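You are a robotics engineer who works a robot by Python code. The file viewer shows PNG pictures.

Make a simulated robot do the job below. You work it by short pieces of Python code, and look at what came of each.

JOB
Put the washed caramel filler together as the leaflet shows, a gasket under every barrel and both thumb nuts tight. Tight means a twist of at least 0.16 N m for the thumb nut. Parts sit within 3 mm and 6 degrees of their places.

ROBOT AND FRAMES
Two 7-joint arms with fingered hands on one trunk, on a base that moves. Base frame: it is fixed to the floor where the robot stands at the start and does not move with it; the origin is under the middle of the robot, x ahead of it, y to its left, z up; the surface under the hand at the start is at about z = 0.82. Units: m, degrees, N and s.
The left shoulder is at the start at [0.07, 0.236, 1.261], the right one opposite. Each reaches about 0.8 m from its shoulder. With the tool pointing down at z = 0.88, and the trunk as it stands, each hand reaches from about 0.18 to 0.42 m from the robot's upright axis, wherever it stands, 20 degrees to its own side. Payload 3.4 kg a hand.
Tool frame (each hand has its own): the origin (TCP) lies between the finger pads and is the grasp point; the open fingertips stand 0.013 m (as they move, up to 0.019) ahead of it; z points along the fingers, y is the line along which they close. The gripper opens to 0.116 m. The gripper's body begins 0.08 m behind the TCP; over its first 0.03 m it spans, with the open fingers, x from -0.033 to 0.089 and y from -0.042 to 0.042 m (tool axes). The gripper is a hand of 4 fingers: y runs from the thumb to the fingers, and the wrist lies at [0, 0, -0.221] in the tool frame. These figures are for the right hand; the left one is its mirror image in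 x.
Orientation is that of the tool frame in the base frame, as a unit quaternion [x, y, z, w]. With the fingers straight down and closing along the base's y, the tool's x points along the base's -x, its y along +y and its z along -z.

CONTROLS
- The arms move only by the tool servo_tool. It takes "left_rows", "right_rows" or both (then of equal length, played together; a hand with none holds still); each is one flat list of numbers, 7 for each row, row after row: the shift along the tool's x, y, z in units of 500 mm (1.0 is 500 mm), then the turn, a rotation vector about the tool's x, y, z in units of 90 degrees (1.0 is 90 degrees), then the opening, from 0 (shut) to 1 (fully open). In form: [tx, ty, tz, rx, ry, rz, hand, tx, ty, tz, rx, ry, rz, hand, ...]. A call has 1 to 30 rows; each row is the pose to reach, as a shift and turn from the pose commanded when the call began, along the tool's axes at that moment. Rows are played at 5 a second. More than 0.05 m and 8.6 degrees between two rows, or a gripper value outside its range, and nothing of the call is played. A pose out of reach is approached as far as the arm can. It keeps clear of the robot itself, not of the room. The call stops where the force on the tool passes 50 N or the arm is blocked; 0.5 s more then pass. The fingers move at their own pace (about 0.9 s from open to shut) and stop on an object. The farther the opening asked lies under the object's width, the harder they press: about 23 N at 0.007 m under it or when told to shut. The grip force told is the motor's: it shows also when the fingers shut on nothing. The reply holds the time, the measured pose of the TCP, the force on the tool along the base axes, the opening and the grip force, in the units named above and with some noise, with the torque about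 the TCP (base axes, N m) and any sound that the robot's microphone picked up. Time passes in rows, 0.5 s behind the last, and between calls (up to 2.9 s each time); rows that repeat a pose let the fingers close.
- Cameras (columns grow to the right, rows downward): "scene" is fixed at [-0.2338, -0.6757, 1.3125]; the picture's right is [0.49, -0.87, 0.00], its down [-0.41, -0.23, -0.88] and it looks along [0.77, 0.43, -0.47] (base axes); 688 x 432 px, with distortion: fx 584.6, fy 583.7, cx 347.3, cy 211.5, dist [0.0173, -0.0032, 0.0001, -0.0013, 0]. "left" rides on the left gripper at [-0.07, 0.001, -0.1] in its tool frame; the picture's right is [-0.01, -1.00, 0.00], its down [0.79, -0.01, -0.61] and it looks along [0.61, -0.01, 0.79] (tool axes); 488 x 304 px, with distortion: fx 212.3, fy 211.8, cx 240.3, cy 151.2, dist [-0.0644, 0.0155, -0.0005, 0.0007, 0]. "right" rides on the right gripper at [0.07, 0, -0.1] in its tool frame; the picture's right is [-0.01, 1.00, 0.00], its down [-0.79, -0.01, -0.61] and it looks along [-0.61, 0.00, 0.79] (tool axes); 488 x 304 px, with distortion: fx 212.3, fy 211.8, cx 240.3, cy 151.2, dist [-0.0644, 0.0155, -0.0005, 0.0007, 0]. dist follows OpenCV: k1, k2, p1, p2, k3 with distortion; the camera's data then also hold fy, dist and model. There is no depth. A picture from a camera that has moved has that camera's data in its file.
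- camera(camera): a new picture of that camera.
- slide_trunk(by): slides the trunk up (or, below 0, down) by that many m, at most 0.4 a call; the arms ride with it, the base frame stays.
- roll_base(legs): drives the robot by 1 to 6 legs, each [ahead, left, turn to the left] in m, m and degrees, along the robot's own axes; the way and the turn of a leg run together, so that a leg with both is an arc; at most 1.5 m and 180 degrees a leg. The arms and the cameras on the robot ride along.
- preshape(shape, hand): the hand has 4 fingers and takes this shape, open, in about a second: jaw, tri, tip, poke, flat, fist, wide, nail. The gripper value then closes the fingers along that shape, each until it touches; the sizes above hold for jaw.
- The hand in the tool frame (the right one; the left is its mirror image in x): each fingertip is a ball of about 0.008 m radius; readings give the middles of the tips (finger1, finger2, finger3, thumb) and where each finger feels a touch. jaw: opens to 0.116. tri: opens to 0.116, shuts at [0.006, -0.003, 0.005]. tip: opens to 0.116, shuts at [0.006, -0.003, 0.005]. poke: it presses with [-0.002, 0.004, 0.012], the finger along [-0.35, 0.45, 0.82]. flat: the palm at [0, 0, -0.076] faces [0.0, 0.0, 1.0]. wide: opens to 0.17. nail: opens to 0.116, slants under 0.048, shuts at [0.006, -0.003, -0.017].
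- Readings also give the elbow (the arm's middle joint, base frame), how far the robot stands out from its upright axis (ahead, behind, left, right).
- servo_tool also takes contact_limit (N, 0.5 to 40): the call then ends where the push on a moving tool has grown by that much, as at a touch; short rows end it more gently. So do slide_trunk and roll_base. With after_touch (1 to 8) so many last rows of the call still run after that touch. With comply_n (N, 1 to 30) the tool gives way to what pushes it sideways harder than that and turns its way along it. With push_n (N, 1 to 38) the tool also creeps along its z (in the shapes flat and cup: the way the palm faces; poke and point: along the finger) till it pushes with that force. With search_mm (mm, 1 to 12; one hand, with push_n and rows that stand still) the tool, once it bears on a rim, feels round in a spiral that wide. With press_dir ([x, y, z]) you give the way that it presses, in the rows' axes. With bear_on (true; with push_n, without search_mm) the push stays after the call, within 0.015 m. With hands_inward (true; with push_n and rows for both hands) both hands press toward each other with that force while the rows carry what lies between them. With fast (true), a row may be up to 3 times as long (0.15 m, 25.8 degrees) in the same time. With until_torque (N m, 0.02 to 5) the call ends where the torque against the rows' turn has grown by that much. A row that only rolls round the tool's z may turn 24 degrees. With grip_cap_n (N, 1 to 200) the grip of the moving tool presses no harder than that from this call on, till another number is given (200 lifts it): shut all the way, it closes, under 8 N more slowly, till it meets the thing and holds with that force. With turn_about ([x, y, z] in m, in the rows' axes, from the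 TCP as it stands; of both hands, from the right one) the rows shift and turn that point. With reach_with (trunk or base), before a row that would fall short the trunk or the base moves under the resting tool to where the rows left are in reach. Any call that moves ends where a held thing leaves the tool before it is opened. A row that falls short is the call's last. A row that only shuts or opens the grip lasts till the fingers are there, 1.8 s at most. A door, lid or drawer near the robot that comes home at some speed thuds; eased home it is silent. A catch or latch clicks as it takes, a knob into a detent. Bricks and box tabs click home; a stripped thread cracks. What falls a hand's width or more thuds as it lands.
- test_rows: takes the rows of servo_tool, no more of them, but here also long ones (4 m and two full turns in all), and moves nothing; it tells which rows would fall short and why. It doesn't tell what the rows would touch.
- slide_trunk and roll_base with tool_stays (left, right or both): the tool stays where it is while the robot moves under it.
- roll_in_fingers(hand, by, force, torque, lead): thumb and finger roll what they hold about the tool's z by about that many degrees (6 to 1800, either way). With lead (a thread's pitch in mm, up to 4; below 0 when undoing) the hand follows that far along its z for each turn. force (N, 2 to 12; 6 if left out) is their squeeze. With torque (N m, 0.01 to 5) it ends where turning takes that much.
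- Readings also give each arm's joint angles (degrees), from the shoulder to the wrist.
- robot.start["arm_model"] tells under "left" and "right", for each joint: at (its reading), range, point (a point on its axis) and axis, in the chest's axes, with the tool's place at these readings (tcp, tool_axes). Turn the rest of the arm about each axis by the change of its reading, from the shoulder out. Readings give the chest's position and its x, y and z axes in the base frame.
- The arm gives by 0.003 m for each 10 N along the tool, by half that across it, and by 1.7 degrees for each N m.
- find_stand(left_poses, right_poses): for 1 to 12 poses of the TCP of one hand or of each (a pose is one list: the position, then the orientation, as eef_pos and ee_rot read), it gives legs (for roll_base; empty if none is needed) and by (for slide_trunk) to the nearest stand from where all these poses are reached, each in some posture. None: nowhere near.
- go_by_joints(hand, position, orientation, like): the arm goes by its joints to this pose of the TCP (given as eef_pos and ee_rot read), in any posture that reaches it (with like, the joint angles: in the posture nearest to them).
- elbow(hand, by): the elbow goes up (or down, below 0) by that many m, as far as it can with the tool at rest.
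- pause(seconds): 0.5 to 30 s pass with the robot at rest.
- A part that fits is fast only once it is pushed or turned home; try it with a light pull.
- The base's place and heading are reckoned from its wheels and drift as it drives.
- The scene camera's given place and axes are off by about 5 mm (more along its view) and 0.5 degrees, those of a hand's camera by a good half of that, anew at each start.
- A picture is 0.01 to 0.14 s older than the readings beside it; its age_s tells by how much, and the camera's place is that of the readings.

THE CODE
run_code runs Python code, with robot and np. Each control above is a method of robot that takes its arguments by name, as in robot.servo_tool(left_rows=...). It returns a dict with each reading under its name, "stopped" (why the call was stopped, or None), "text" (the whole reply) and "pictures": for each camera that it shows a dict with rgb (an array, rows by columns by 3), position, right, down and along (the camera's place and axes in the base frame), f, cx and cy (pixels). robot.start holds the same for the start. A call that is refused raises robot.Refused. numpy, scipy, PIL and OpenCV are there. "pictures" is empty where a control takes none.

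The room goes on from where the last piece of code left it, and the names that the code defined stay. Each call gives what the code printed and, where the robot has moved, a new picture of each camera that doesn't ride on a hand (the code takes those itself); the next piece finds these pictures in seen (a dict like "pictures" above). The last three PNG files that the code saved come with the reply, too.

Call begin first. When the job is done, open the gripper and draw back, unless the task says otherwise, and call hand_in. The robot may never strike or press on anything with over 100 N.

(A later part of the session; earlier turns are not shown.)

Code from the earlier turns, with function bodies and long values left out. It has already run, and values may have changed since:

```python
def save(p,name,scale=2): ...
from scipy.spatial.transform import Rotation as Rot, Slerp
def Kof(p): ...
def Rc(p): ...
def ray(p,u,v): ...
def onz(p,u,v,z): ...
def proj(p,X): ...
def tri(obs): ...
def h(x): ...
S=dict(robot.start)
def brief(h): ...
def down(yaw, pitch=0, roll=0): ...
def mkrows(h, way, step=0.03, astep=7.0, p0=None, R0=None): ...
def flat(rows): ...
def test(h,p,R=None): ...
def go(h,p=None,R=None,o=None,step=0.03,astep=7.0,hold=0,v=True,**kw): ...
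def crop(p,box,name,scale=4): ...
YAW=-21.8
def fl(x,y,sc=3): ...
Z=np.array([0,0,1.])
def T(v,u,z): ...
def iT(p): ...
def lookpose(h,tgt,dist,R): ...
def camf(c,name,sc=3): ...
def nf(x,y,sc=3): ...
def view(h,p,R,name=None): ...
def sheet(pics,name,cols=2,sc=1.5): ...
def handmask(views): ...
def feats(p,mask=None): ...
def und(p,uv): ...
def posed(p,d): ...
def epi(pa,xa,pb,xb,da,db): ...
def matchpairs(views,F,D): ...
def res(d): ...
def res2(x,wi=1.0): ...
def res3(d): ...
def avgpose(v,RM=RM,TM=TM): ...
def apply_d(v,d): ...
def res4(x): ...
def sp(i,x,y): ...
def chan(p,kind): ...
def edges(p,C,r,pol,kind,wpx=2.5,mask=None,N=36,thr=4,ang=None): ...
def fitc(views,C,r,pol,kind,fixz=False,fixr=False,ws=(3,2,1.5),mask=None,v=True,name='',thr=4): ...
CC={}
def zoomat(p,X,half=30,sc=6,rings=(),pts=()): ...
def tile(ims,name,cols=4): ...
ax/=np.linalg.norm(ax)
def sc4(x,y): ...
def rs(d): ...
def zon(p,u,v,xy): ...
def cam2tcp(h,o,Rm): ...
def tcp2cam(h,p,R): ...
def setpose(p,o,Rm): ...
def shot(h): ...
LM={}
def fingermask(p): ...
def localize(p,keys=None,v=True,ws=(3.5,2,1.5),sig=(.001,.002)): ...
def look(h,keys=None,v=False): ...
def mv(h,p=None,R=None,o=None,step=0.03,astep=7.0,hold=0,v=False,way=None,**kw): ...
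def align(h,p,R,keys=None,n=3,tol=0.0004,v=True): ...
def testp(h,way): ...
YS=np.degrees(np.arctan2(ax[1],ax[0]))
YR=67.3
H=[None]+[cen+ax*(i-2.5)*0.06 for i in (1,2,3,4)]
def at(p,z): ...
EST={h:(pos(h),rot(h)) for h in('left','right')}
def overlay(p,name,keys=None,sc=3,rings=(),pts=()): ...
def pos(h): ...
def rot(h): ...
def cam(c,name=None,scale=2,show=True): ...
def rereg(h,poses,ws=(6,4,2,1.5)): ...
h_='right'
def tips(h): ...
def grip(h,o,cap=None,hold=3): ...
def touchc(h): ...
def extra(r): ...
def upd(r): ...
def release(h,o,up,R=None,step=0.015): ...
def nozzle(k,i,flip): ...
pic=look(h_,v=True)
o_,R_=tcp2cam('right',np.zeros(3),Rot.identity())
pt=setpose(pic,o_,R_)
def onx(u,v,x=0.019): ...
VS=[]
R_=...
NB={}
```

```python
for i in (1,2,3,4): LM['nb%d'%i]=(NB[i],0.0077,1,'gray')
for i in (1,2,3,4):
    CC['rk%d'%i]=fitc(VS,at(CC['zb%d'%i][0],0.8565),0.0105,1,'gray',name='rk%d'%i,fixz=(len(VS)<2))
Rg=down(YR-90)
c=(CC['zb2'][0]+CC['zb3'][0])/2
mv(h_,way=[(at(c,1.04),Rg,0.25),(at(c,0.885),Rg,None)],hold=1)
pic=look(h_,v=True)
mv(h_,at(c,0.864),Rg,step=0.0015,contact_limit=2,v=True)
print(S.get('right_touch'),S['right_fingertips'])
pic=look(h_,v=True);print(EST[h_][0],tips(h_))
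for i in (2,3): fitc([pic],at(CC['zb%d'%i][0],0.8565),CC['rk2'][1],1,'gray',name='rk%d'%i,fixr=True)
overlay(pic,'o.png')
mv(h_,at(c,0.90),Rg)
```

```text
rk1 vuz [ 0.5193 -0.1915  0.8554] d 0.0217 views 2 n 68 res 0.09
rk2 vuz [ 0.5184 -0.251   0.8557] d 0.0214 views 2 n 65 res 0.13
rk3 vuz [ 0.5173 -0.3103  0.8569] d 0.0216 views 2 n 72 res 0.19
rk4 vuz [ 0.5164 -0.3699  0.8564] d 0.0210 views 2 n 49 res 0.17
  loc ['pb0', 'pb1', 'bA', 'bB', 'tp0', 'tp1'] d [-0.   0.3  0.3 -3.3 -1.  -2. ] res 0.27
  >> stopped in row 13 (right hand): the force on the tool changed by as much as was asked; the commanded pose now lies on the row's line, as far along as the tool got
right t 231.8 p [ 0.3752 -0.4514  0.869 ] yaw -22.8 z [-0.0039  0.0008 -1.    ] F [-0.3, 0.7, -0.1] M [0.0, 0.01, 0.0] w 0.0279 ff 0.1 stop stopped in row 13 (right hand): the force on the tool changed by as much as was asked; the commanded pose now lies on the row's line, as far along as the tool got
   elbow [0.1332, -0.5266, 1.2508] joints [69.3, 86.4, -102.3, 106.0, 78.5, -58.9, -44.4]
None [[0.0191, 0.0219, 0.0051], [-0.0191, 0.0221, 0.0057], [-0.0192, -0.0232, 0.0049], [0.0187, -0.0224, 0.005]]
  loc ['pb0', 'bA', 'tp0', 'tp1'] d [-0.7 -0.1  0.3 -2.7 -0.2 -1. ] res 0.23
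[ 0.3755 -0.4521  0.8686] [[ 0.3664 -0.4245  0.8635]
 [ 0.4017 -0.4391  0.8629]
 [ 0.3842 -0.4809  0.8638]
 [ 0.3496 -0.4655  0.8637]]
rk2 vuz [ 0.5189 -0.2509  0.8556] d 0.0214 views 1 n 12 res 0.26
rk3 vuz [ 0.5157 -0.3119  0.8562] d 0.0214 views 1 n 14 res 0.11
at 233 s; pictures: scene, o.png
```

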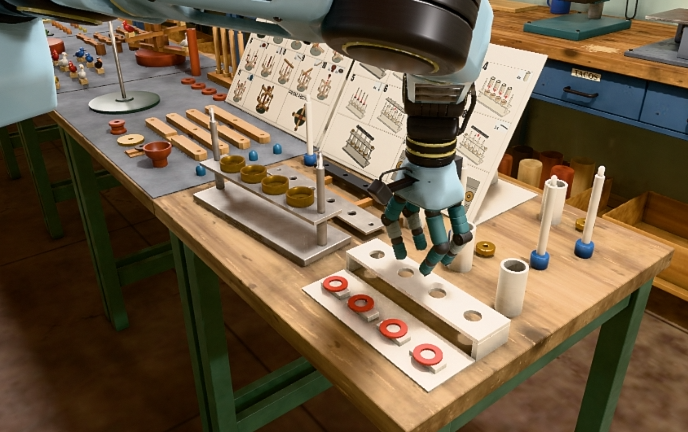

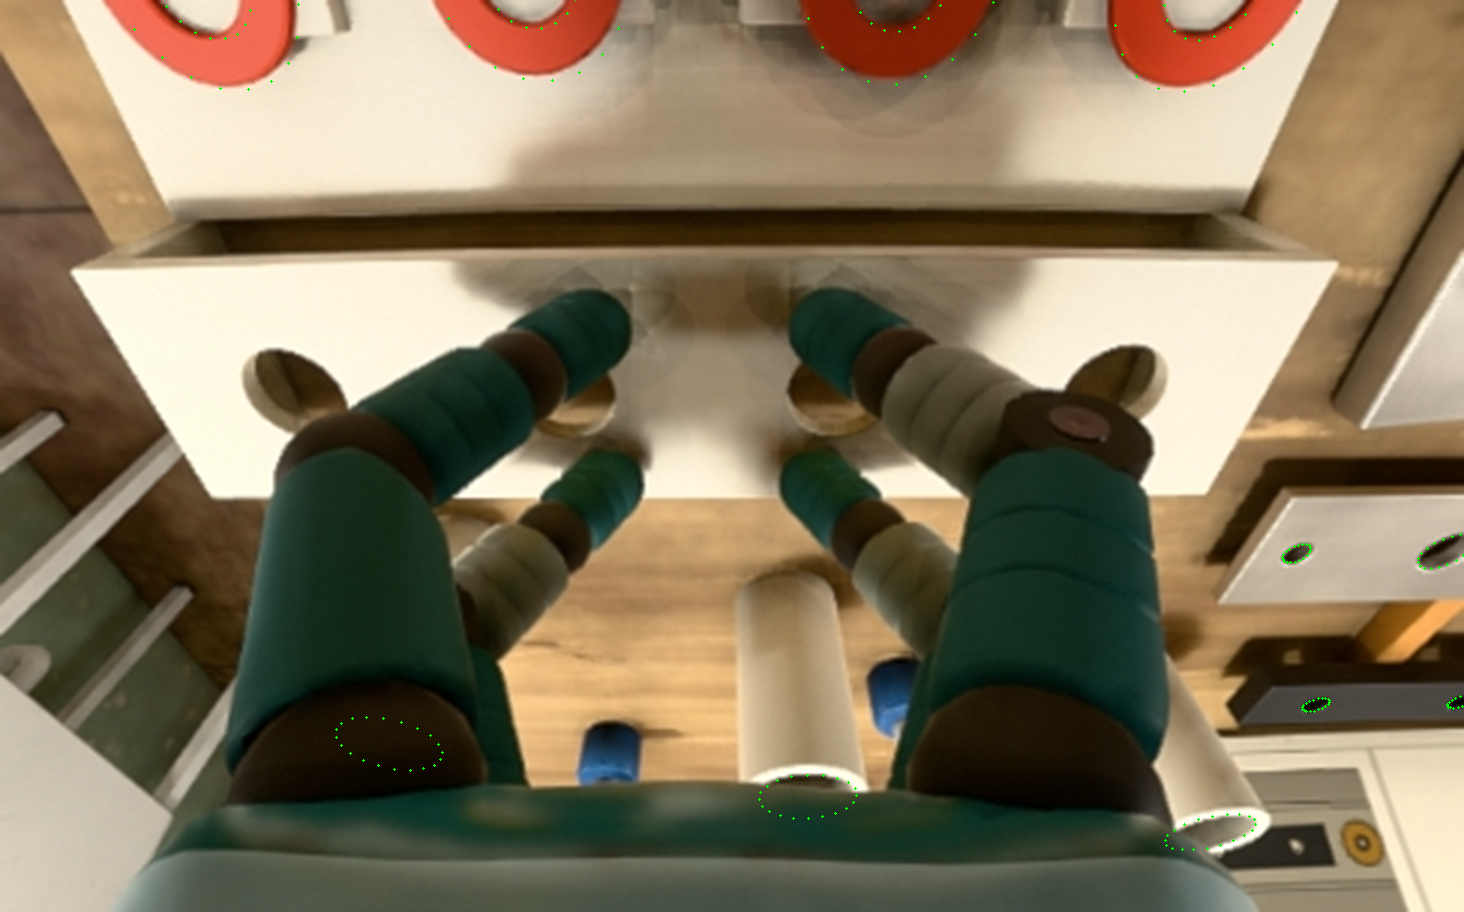

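```python
for i in (1,2,3,4): LM['rk%d'%i]=(at(CC['zb%d'%i][0],0.856),0.0107,1,'gray')
c=CC['g2'][0]
mv(h_,way=[(at(c,0.90),Rg,0.28),(at(c,0.868),Rg,None)],hold=1)
pic=align(h_,at(c,0.868),Rg)
mv(h_,at(c,0.8392),Rg,step=0.006,contact_limit=3,v=True)
pic=align(h_,at(c,0.8392),Rg,n=2)
overlay(pic,'o.png',pts=tips(h_))
crop(cam('scene',show=False),(290,230,450,350),'s.png',6)
```

```text
align err mm [-1.42  0.84  0.01] deg 0.17
  align err mm [-0.62 -0.19  0.36] deg 0.13
  align err mm [-0.5  -0.33  0.33] deg 0.13
  align err mm [-0.02 -0.62 -0.28] deg 0.17
right t 237.5 p [ 0.3204 -0.3927  0.8392] yaw -22.8 z [ 0.0074 -0.0035 -1.    ] F [-0.1, 0.1, 0.7] M [0.0, -0.02, 0.01] w 0.0309 ff 0.0 stop None
   elbow [0.1228, -0.5281, 1.2493] joints [61.6, 87.7, -104.6, 119.6, 63.5, -54.0, -26.5]
  align err mm [ 0.04 -0.08  0.01] deg 0.54
  align err mm [0.26 0.46 0.56] deg 0.19
  align err mm [ 0.09 -0.44 -0.32] deg 0.21
at 239 s; pictures: scene, o.png, s.png
```

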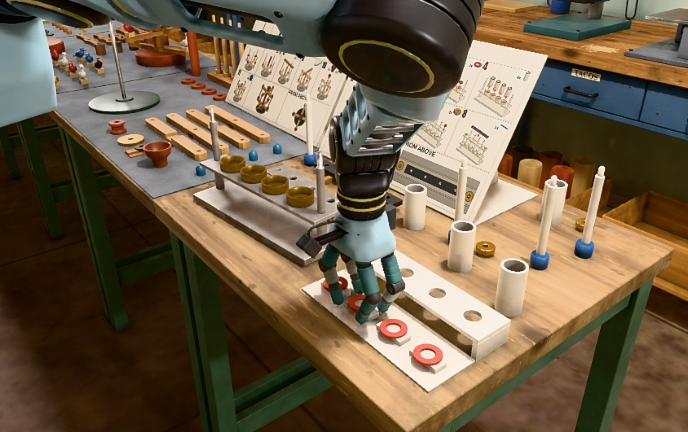

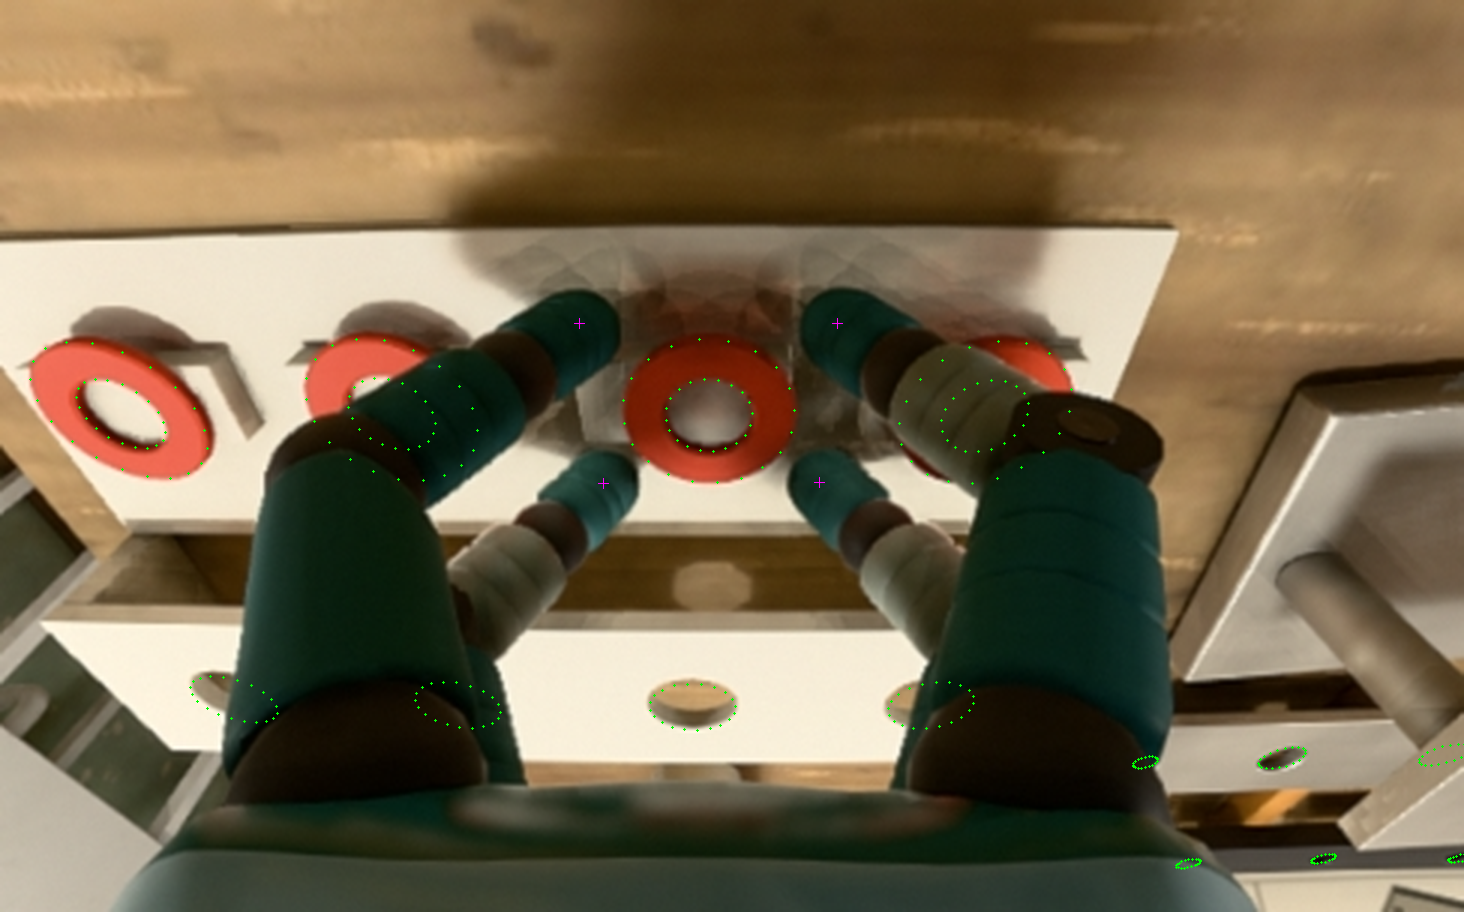

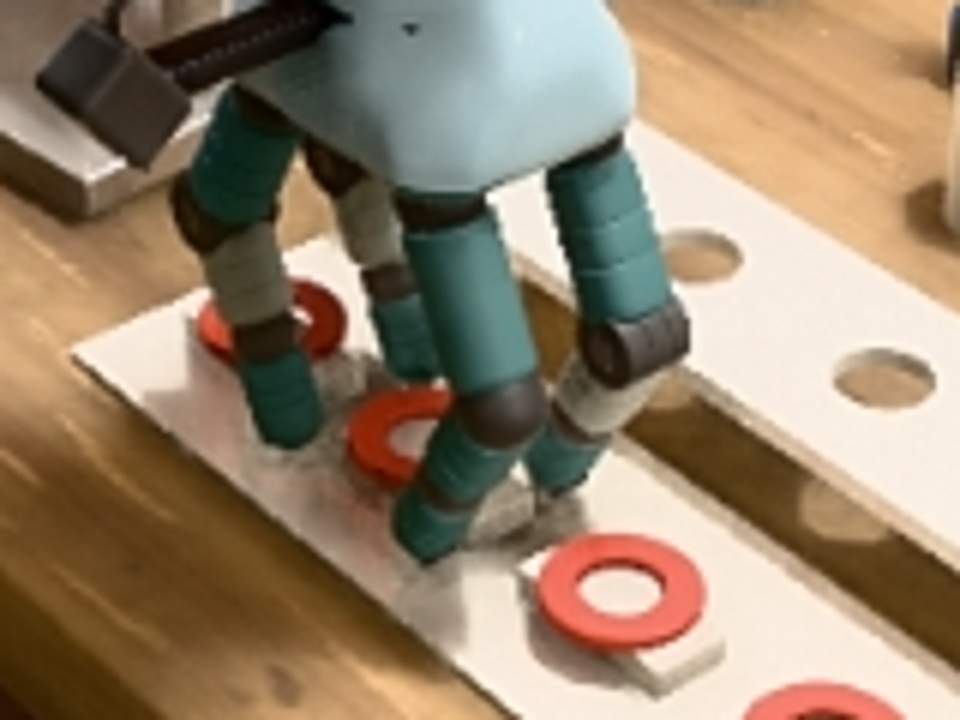

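```python
grip(h_,0.0,5);print(S.get('right_touch'))
LM.pop('g2');LM.pop('gi2')
mv(h_,at(c,0.85),Rg,step=0.004,hold=1,v=True);print(S.get('right_touch'))
mv(h_,at(c,0.88),Rg,step=0.01,hold=1,v=True);print(S.get('right_touch'))
pic=look(h_,v=True)
def heldring(pic,z0,r,pol,kind,name='',fixz=False):
    C,_=fitc([pic],pic['tcp']+Z*z0,r,pol,kind,fixr=True,fixz=fixz,name=name,mask=fingermask(pic),v=False,ws=(4,2,1.5))
    d=pic['R'].inv().apply(C-pic['tcp']);print('  held',name,'tool mm',np.round(d*1000,2));return d
heldring(pic,-0.0027,0.00875,1,'red','inner');heldring(pic,-0.0027,0.01735,-1,'red','outer')
overlay(pic,'o.png',pts=tips(h_),rings=[(pic['tcp']-Z*0.0027,r) for r in (0.00875,0.01735)])
crop(cam('scene',show=False),(290,200,450,320),'s.png',6)
```

```text
grip w 0.0057 ff 3.0 F [0.3, 0.4, 0.1] tips [[19.0, 14.0, 4.3], [-19.4, 15.2, 4.7], [-19.3, -13.3, 5.4], [19.0, -10.6, 4.8]]
[[0.014, 0.0101, 0.0051], [-0.0127, 0.0124, 0.0048], [-0.0138, -0.0087, 0.0054], [0.0141, -0.0067, 0.0056]]
right t 241.4 p [ 0.3199 -0.3931  0.8488] yaw -22.3 z [ 0.002  -0.0106 -0.9999] F [-0.6, 0.2, 0.6] M [0.05, 0.02, -0.03] w 0.0058 ff 3.1 stop None
   elbow [0.1199, -0.5272, 1.2544] joints [62.3, 88.7, -103.5, 120.8, 64.8, -56.1, -27.8]
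[[0.014, 0.0083, 0.0051], [-0.0127, 0.0134, 0.0054], [-0.0135, -0.0085, 0.005], [0.0143, -0.0073, 0.0048]]
right t 242.4 p [ 0.3188 -0.3922  0.8805] yaw -22.2 z [ 0.002  -0.0106 -0.9999] F [0.0, -0.8, -1.2] M [-0.02, 0.0, 0.01] w 0.0059 ff 3.9 stop None
   elbow [0.1021, -0.5294, 1.2634] joints [64.1, 92.6, -100.6, 125.1, 67.6, -60.4, -29.4]
[[0.0145, 0.0087, 0.0048], [-0.0133, 0.013, 0.0047], [-0.0146, -0.0091, 0.0052], [0.0139, -0.0065, 0.0052]]
  loc ['g1', 'gi1', 'pb1', 'g3', 'gi3', 'pb2', 'g4', 'gi4', 'tp1', 'rk2'] d [0.1 0.6 0.9 0.7 1.9 1.5] res 0.35
  held inner tool mm [0.43 1.34 2.58]
  held outer tool mm [-2.4   1.34  4.89]
at 242 s; pictures: scene, o.png, s.png
```

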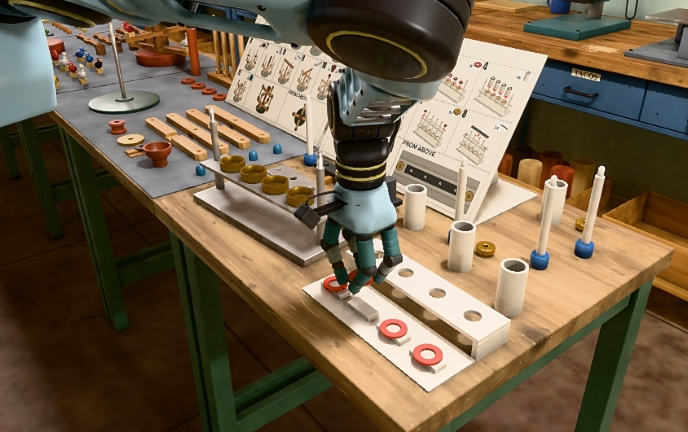

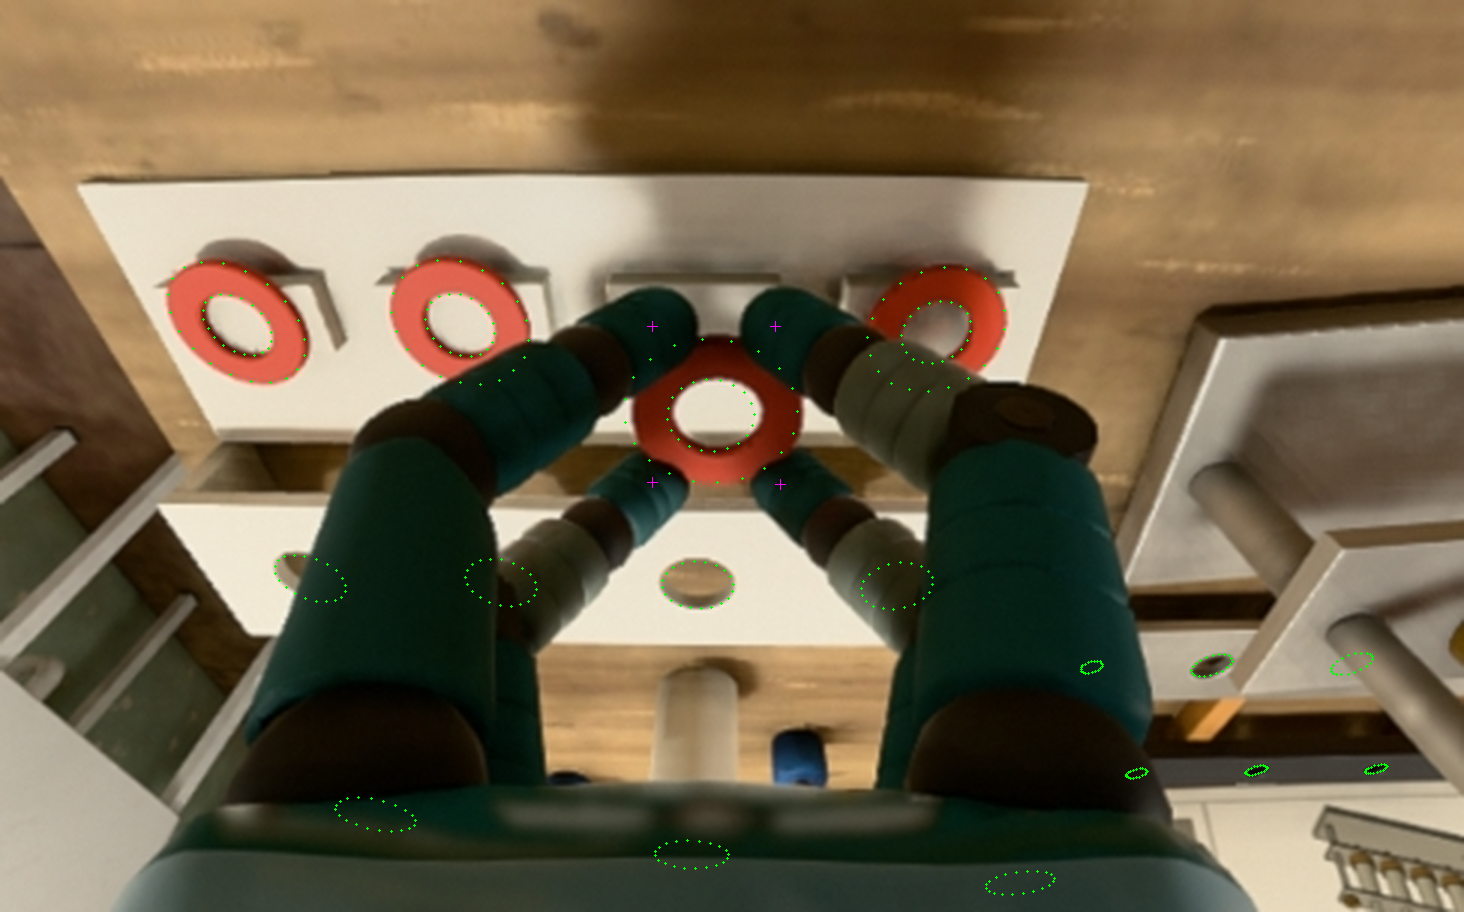

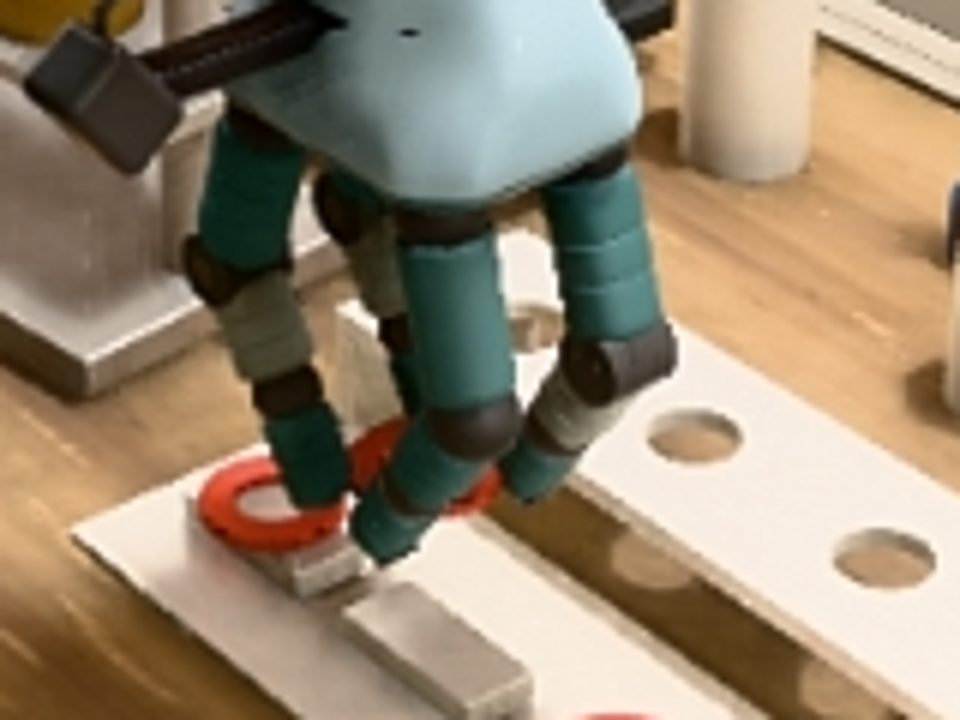

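```python
Rs=down(YS);i=4
mv(h_,way=[(at(c,1.03),Rg,None),(at(NB[i],1.03),Rs,None),(at(NB[i],0.95),Rs,None)],step=0.025,astep=6,hold=1,v=True)
pic=look(h_,v=True)
d1=heldring(pic,-0.0032,0.00875,1,'red','inner',fixz=True);d2=heldring(pic,-0.0032,0.01735,-1,'red','outer',fixz=True);print(S.get('right_touch'))
d=d1*[1,1,0]
tg=at(NB[i],0.95)-Rs.apply(d)
pic=align(h_,tg,Rs)
mv(h_,at(tg,0.926),Rs,step=0.006,contact_limit=2,v=True)
pic=align(h_,at(tg,0.926),Rs,n=2)
overlay(pic,'o.png',rings=[(at(NB[i],0.909),0.0215),(at(NB[i],0.909),0.019),(at(NB[i],pic['tcp'][2]-0.0032),0.01735)])
crop(cam('scene',show=False),(180,90,340,210),'s.png',6)
```

```text
right t 249.2 p [ 0.4904 -0.0488  0.9516] yaw 73.1 z [-0.0012  0.0016 -1.    ] F [-0.2, 0.3, -0.1] M [0.03, -0.04, 0.0] w 0.0063 ff 3.7 stop None
   elbow [0.3517, -0.3174, 1.2163] joints [78.4, 19.5, -92.9, 86.8, 79.3, -82.6, -95.0]
  loc ['pb3', 'tp4', 'tp5', 'nb3'] d [ 0.6  0.1  0.7 -0.5  0.7 -0.4] res 0.20
  held inner tool mm [-0.55  0.95  3.2 ]
outer no edges
  held outer tool mm [0.  0.  3.2]
[[0.0135, 0.0094, 0.0048], [-0.0139, 0.0116, 0.0045], [-0.0138, -0.0096, 0.005], [0.0141, -0.0067, 0.0052]]
  align err mm [ 0.62 -1.38 -1.26] deg 0.22
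  align err mm [ 0.38  0.44 -0.84] deg 0.20
  align err mm [0.16 0.05 0.57] deg 0.26
right t 251.8 p [ 0.4914 -0.0525  0.9266] yaw 73.4 z [ 0.0032  0.0024 -1.    ] F [1.2, -0.4, -0.1] M [0.01, 0.02, -0.01] w 0.0064 ff 3.5 stop None
   elbow [0.349, -0.318, 1.2053] joints [76.0, 19.1, -94.1, 84.9, 77.3, -80.2, -96.1]
  align err mm [-0.72  1.24 -0.57] deg 0.27
  align err mm [-0.66 -0.73  0.52] deg 0.21
  align err mm [ 0.35 -0.27 -0.15] deg 0.44
at 253 s; pictures: scene, o.png, s.png
```

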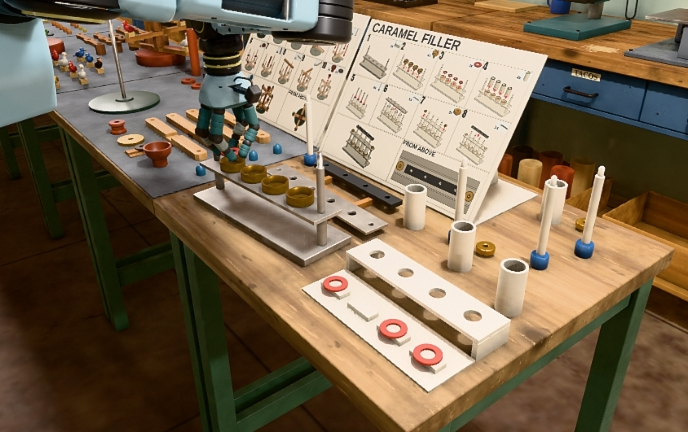

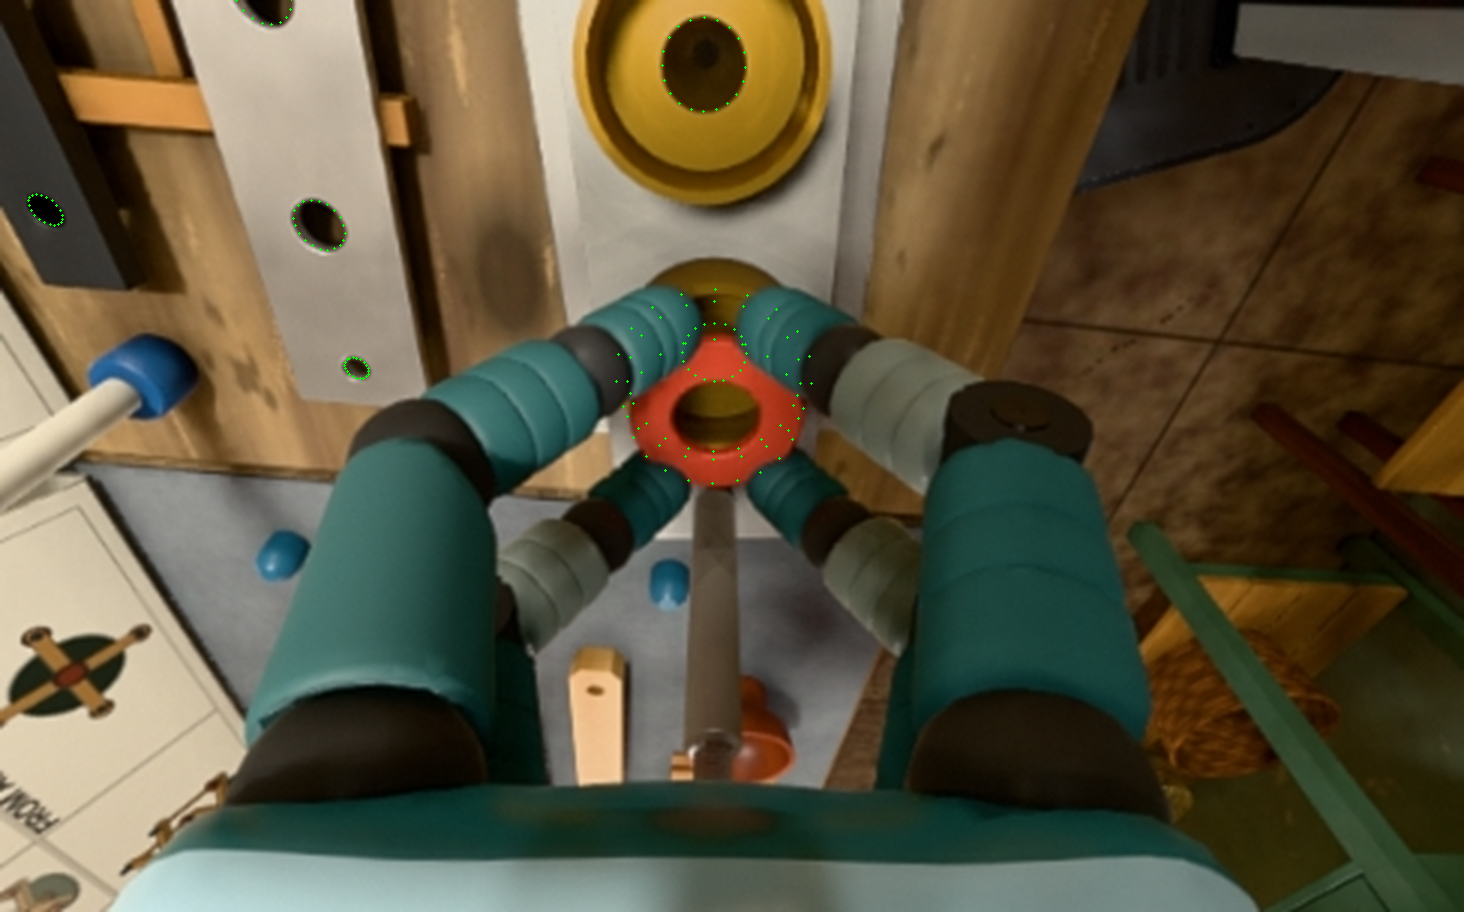

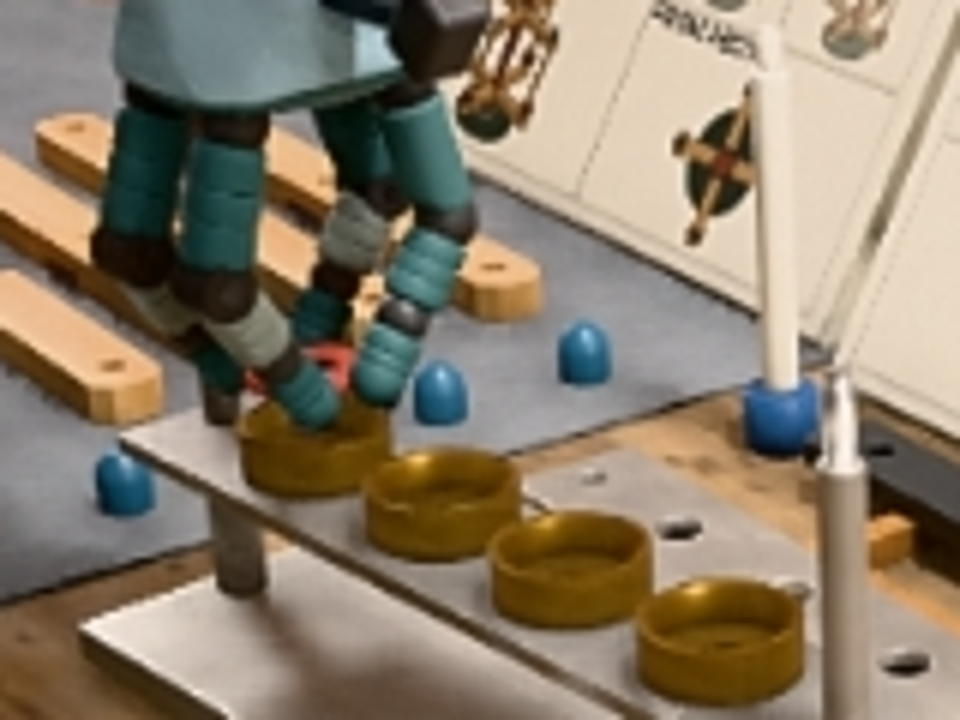

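```python
mv(h_,at(tg,0.9228),Rs,step=0.002,contact_limit=2,hold=1,v=True)
pic=look(h_);print((EST[h_][0]-at(tg,0.9228))*1000)
mv(h_,o=0.25,hold=2)
LM.pop('nb4')
mv(h_,at(tg,0.97)-ax*0.02,down(YS,-15),o=0.4,hold=1)
pic=look(h_,v=True)
fitc([pic],at(NB[4],0.8985),0.00875,1,'red',fixz=True,name='gasket');print(iT(NB[4]))
overlay(pic,'o.png',rings=[(at(NB[4],0.8985),0.01735),(at(NB[4],0.8985),0.00875)])
crop(cam('scene',show=False),(180,90,340,210),'s.png',6)
```

```text
right t 254.1 p [ 0.4901 -0.0508  0.9243] yaw 73.3 z [-0.0024  0.0032 -1.    ] F [0.4, 0.0, 0.0] M [0.02, 0.01, 0.03] w 0.0065 ff 3.8 stop None
   elbow [0.35, -0.3187, 1.2036] joints [75.5, 19.0, -94.0, 84.6, 77.3, -79.9, -96.4]
[-0.5738 -0.2478  0.5112]
  loc ['pb2', 'pb3', 'tp3', 'tp4', 'nb3'] d [-0.4  0.4  0.5 -0.2 -0.  -0.7] res 0.12
gasket vuz [0.4726 0.1361 0.8985] d 0.0173 views 1 n 36 res 0.11
[0.473  0.1366 0.8953]
at 257 s; pictures: scene, o.png, s.png
```

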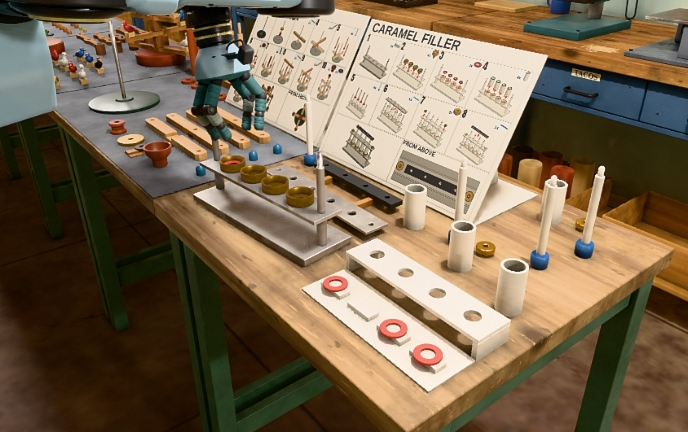

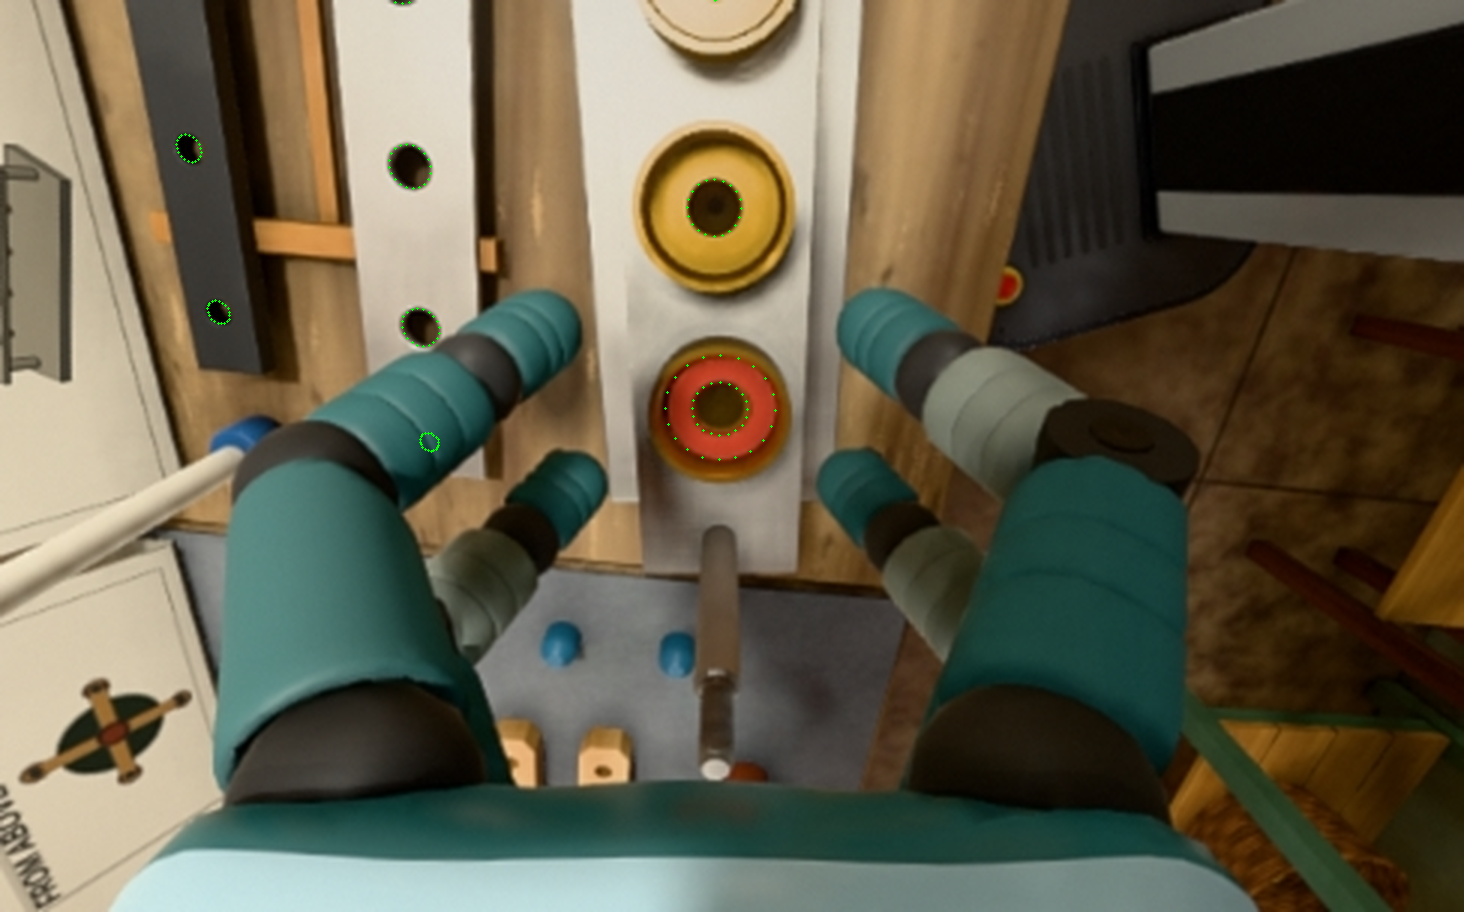

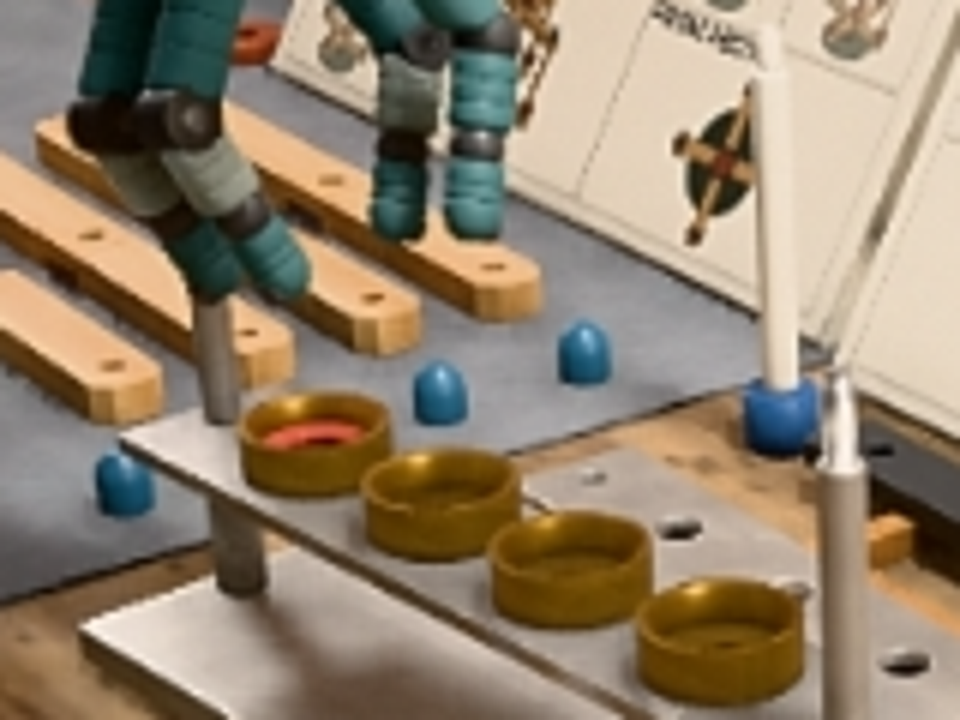

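```python
LM['ng4']=(at(fitc([pic],at(NB[4],0.8985),0.00875,1,'red',fixz=True,v=False)[0],0.8985),0.00875,1,'red')
def gasket(k,i,flip):
    c=CC['g%d'%k][0];Rs=down(YS-flip)
    p0=EST[h_][0]
    mv(h_,way=[(at(p0,1.04),None,0.28),(at(c,1.04),Rg,0.28),(at(c,0.868),Rg,None)],hold=1)
    assert not S['stopped']
    align(h_,at(c,0.868),Rg,v=False,tol=0.0006)
    mv(h_,at(c,0.8392),Rg,step=0.006,contact_limit=3); assert not S['stopped']
    align(h_,at(c,0.8392),Rg,n=2,tol=0.0005)
    grip(h_,0.0,5);print(S.get('right_touch'))
    LM.pop('g%d'%k);LM.pop('gi%d'%k)
    mv(h_,at(c,0.85),Rg,step=0.004,hold=1)
    mv(h_,at(c,0.88),Rg,step=0.01,hold=1);print(S.get('right_touch'));assert len(S.get('right_touch',[]))>=3
    pic=look(h_); d0=heldring(pic,-0.0032,0.00875,1,'red','inner',fixz=True); ims=[zoomat(pic,pic['tcp'],60,4)]
    mv(h_,way=[(at(c,1.03),Rg,None),(at(NB[i],1.03),Rs,None),(at(NB[i],0.95),Rs,None)],step=0.025,astep=6,hold=1); assert not S['stopped']
    pic=look(h_); d1=heldring(pic,-0.0032,0.00875,1,'red','inner',fixz=True);print(S.get('right_touch'))
    assert np.linalg.norm(d1-d0)<0.0015
    tg=at(NB[i],0.95)-Rs.apply(d1*[1,1,0])
    align(h_,tg,Rs,n=1,v=False)
    LM.pop('nb%d'%i)
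    mv(h_,at(tg,0.9245),Rs,step=0.006,contact_limit=2); assert not S['stopped']
    pic=align(h_,at(tg,0.9235),Rs,n=4,tol=0.0005); ims.append(zoomat(pic,pic['tcp'],60,4,rings=[(at(NB[i],pic['tcp'][2]-0.0032),0.01735)]))
    mv(h_,o=0.25,hold=2)
    sg=-1 if flip==0 else 1
    mv(h_,at(tg,0.97)+sg*ax*0.02,down(YS-flip,-15),o=0.4,hold=1)
    pic=look(h_)
    C,r=fitc([pic],at(NB[i],0.8985),0.00875,1,'red',fixz=True,name='gasket');print('  off',(C-NB[i])*1000)
    LM['ng%d'%i]=(C,0.00875,1,'red')
    ims.append(zoomat(pic,NB[i],40,6,rings=[(at(NB[i],0.8985),0.01735),(at(NB[i],0.8985),0.00875)]))
    tile(ims,'z.png',3)
    crop(cam('scene',show=False),(180,110,340,230),'s.png',6)
gasket(1,3,0)
```

```text
align err mm [1.02 0.59 0.12] deg 0.41
  align err mm [-0.07  0.14  0.34] deg 0.24
  grip w 0.0133 ff 4.7 F [-0.7, 0.0, -0.7] tips [[18.2, 13.4, 4.1], [-18.6, 13.3, 4.2], [-18.9, -13.0, 3.6], [18.4, -12.8, 4.3]]
[[0.014, 0.0091, 0.0034], [-0.0141, 0.01, 0.0042], [-0.0148, -0.0107, 0.0039], [0.014, -0.0091, 0.004]]
[[0.0138, 0.0091, 0.0049], [-0.0134, 0.0101, 0.0041], [-0.0146, -0.0099, 0.0033], [0.0142, -0.009, 0.0039]]
  held inner tool mm [-0.49 -0.22  3.2 ]
  held inner tool mm [-0.8   0.16  3.2 ]
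[[0.0139, 0.0087, 0.0034], [-0.0141, 0.0093, 0.0035], [-0.0143, -0.0102, 0.0047], [0.0133, -0.0093, 0.0046]]
  align err mm [-0.59 -0.27 -1.76] deg 0.28
  align err mm [-0.44  0.09 -0.02] deg 0.26
gasket vuz [0.4806 0.0769 0.8985] d 0.0173 views 1 n 36 res 0.11
  off [ 0.7957 -0.6552  2.7792]
at 283 s; pictures: scene, z.png, s.png
```

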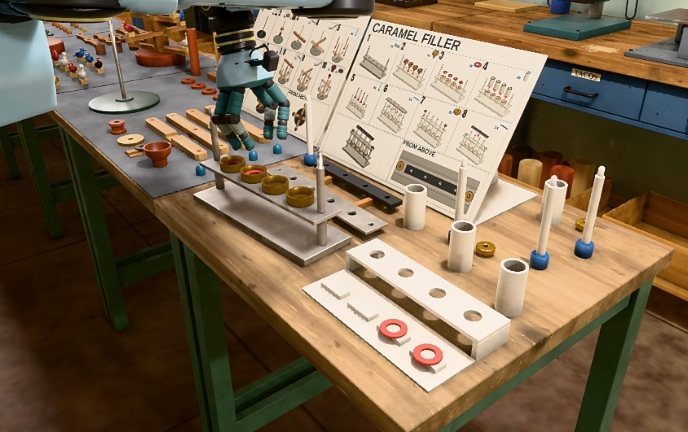

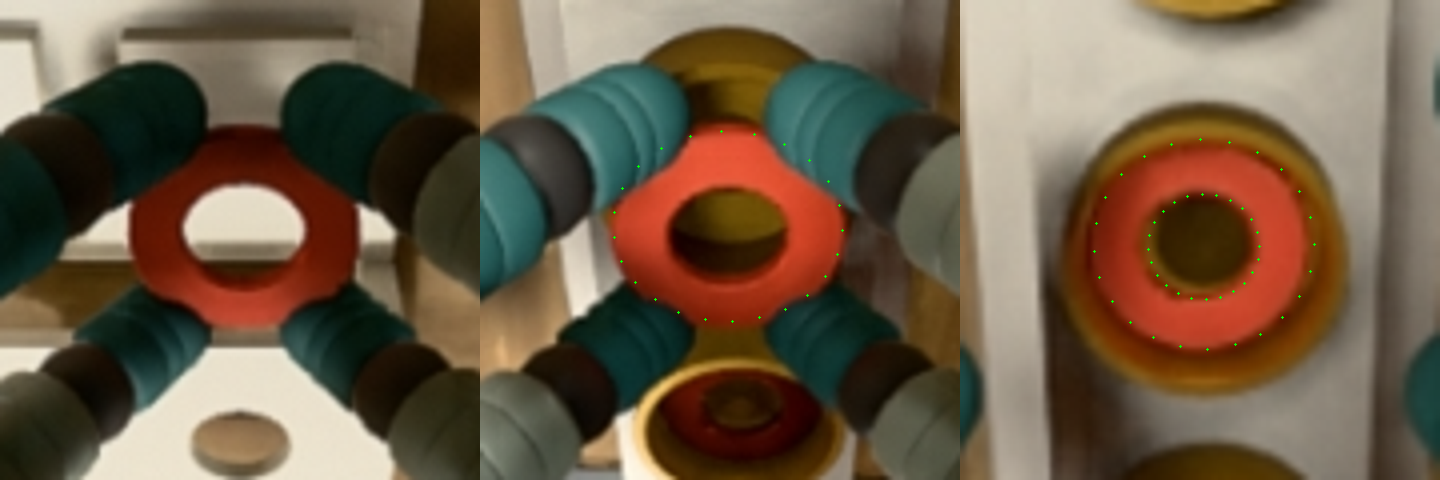

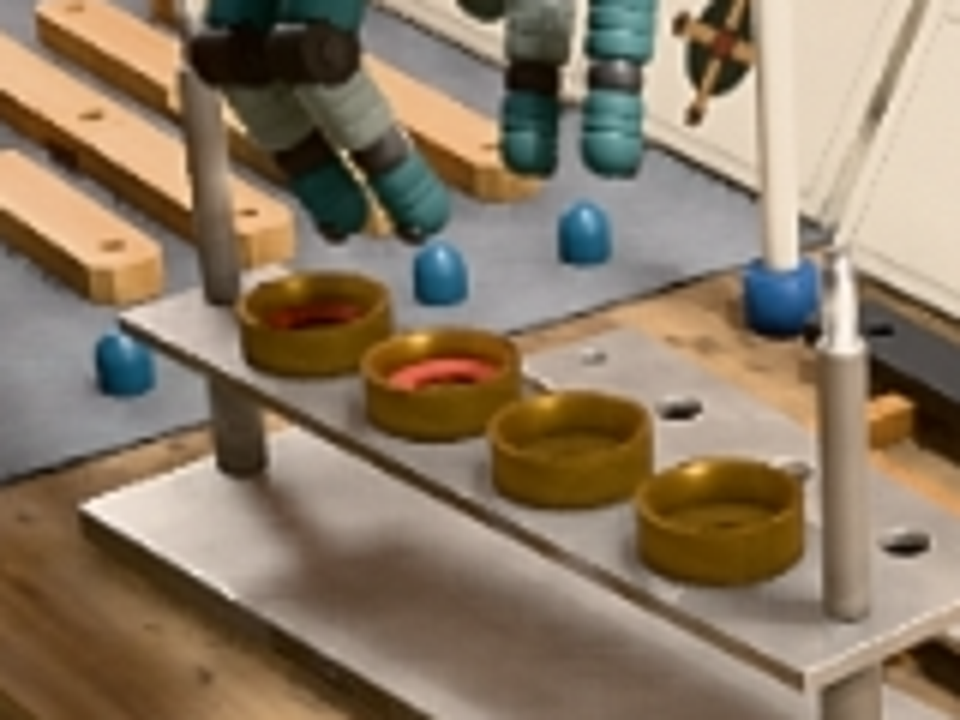

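```python
gasket(3,1,180)
```

```text
align err mm [ 1.31 -0.69 -0.85] deg 0.65
  align err mm [-0.51 -0.26  0.28] deg 0.49
  align err mm [ 0.25 -0.51  0.59] deg 0.35
  grip w 0.0141 ff 3.3 F [-0.6, -0.4, -0.3] tips [[18.5, 13.2, 3.7], [-18.9, 14.2, 4.1], [-19.2, -13.2, 4.4], [17.9, -12.5, 3.8]]
[[0.014, 0.0105, 0.0038], [-0.0134, 0.0095, 0.0036], [-0.0142, -0.0097, 0.0042], [0.0132, -0.0096, 0.0048]]
[[0.0135, 0.0101, 0.0049], [-0.0134, 0.0098, 0.0045], [-0.0128, -0.0096, 0.0034], [0.0126, -0.0098, 0.004]]
  held inner tool mm [0.09 0.15 3.2 ]
  held inner tool mm [-0.32  0.38  3.2 ]
[[0.0145, 0.0098, 0.0033], [-0.0141, 0.0095, 0.0044], [-0.0142, -0.0108, 0.0043], [0.014, -0.0088, 0.0037]]
  align err mm [ 0.   -0.35 -1.01] deg 0.15
  align err mm [ 0.29 -0.7  -0.69] deg 0.32
  align err mm [-0.74  0.5   0.16] deg 0.37
  align err mm [ 0.13  0.38 -0.05] deg 0.47
  align err mm [0.28 0.63 0.18] deg 0.25
gasket vuz [ 0.489  -0.0433  0.8985] d 0.0178 views 1 n 36 res 0.12
  off [-1.3817  0.3329  3.0373]
at 312 s; pictures: scene, z.png, s.png
```

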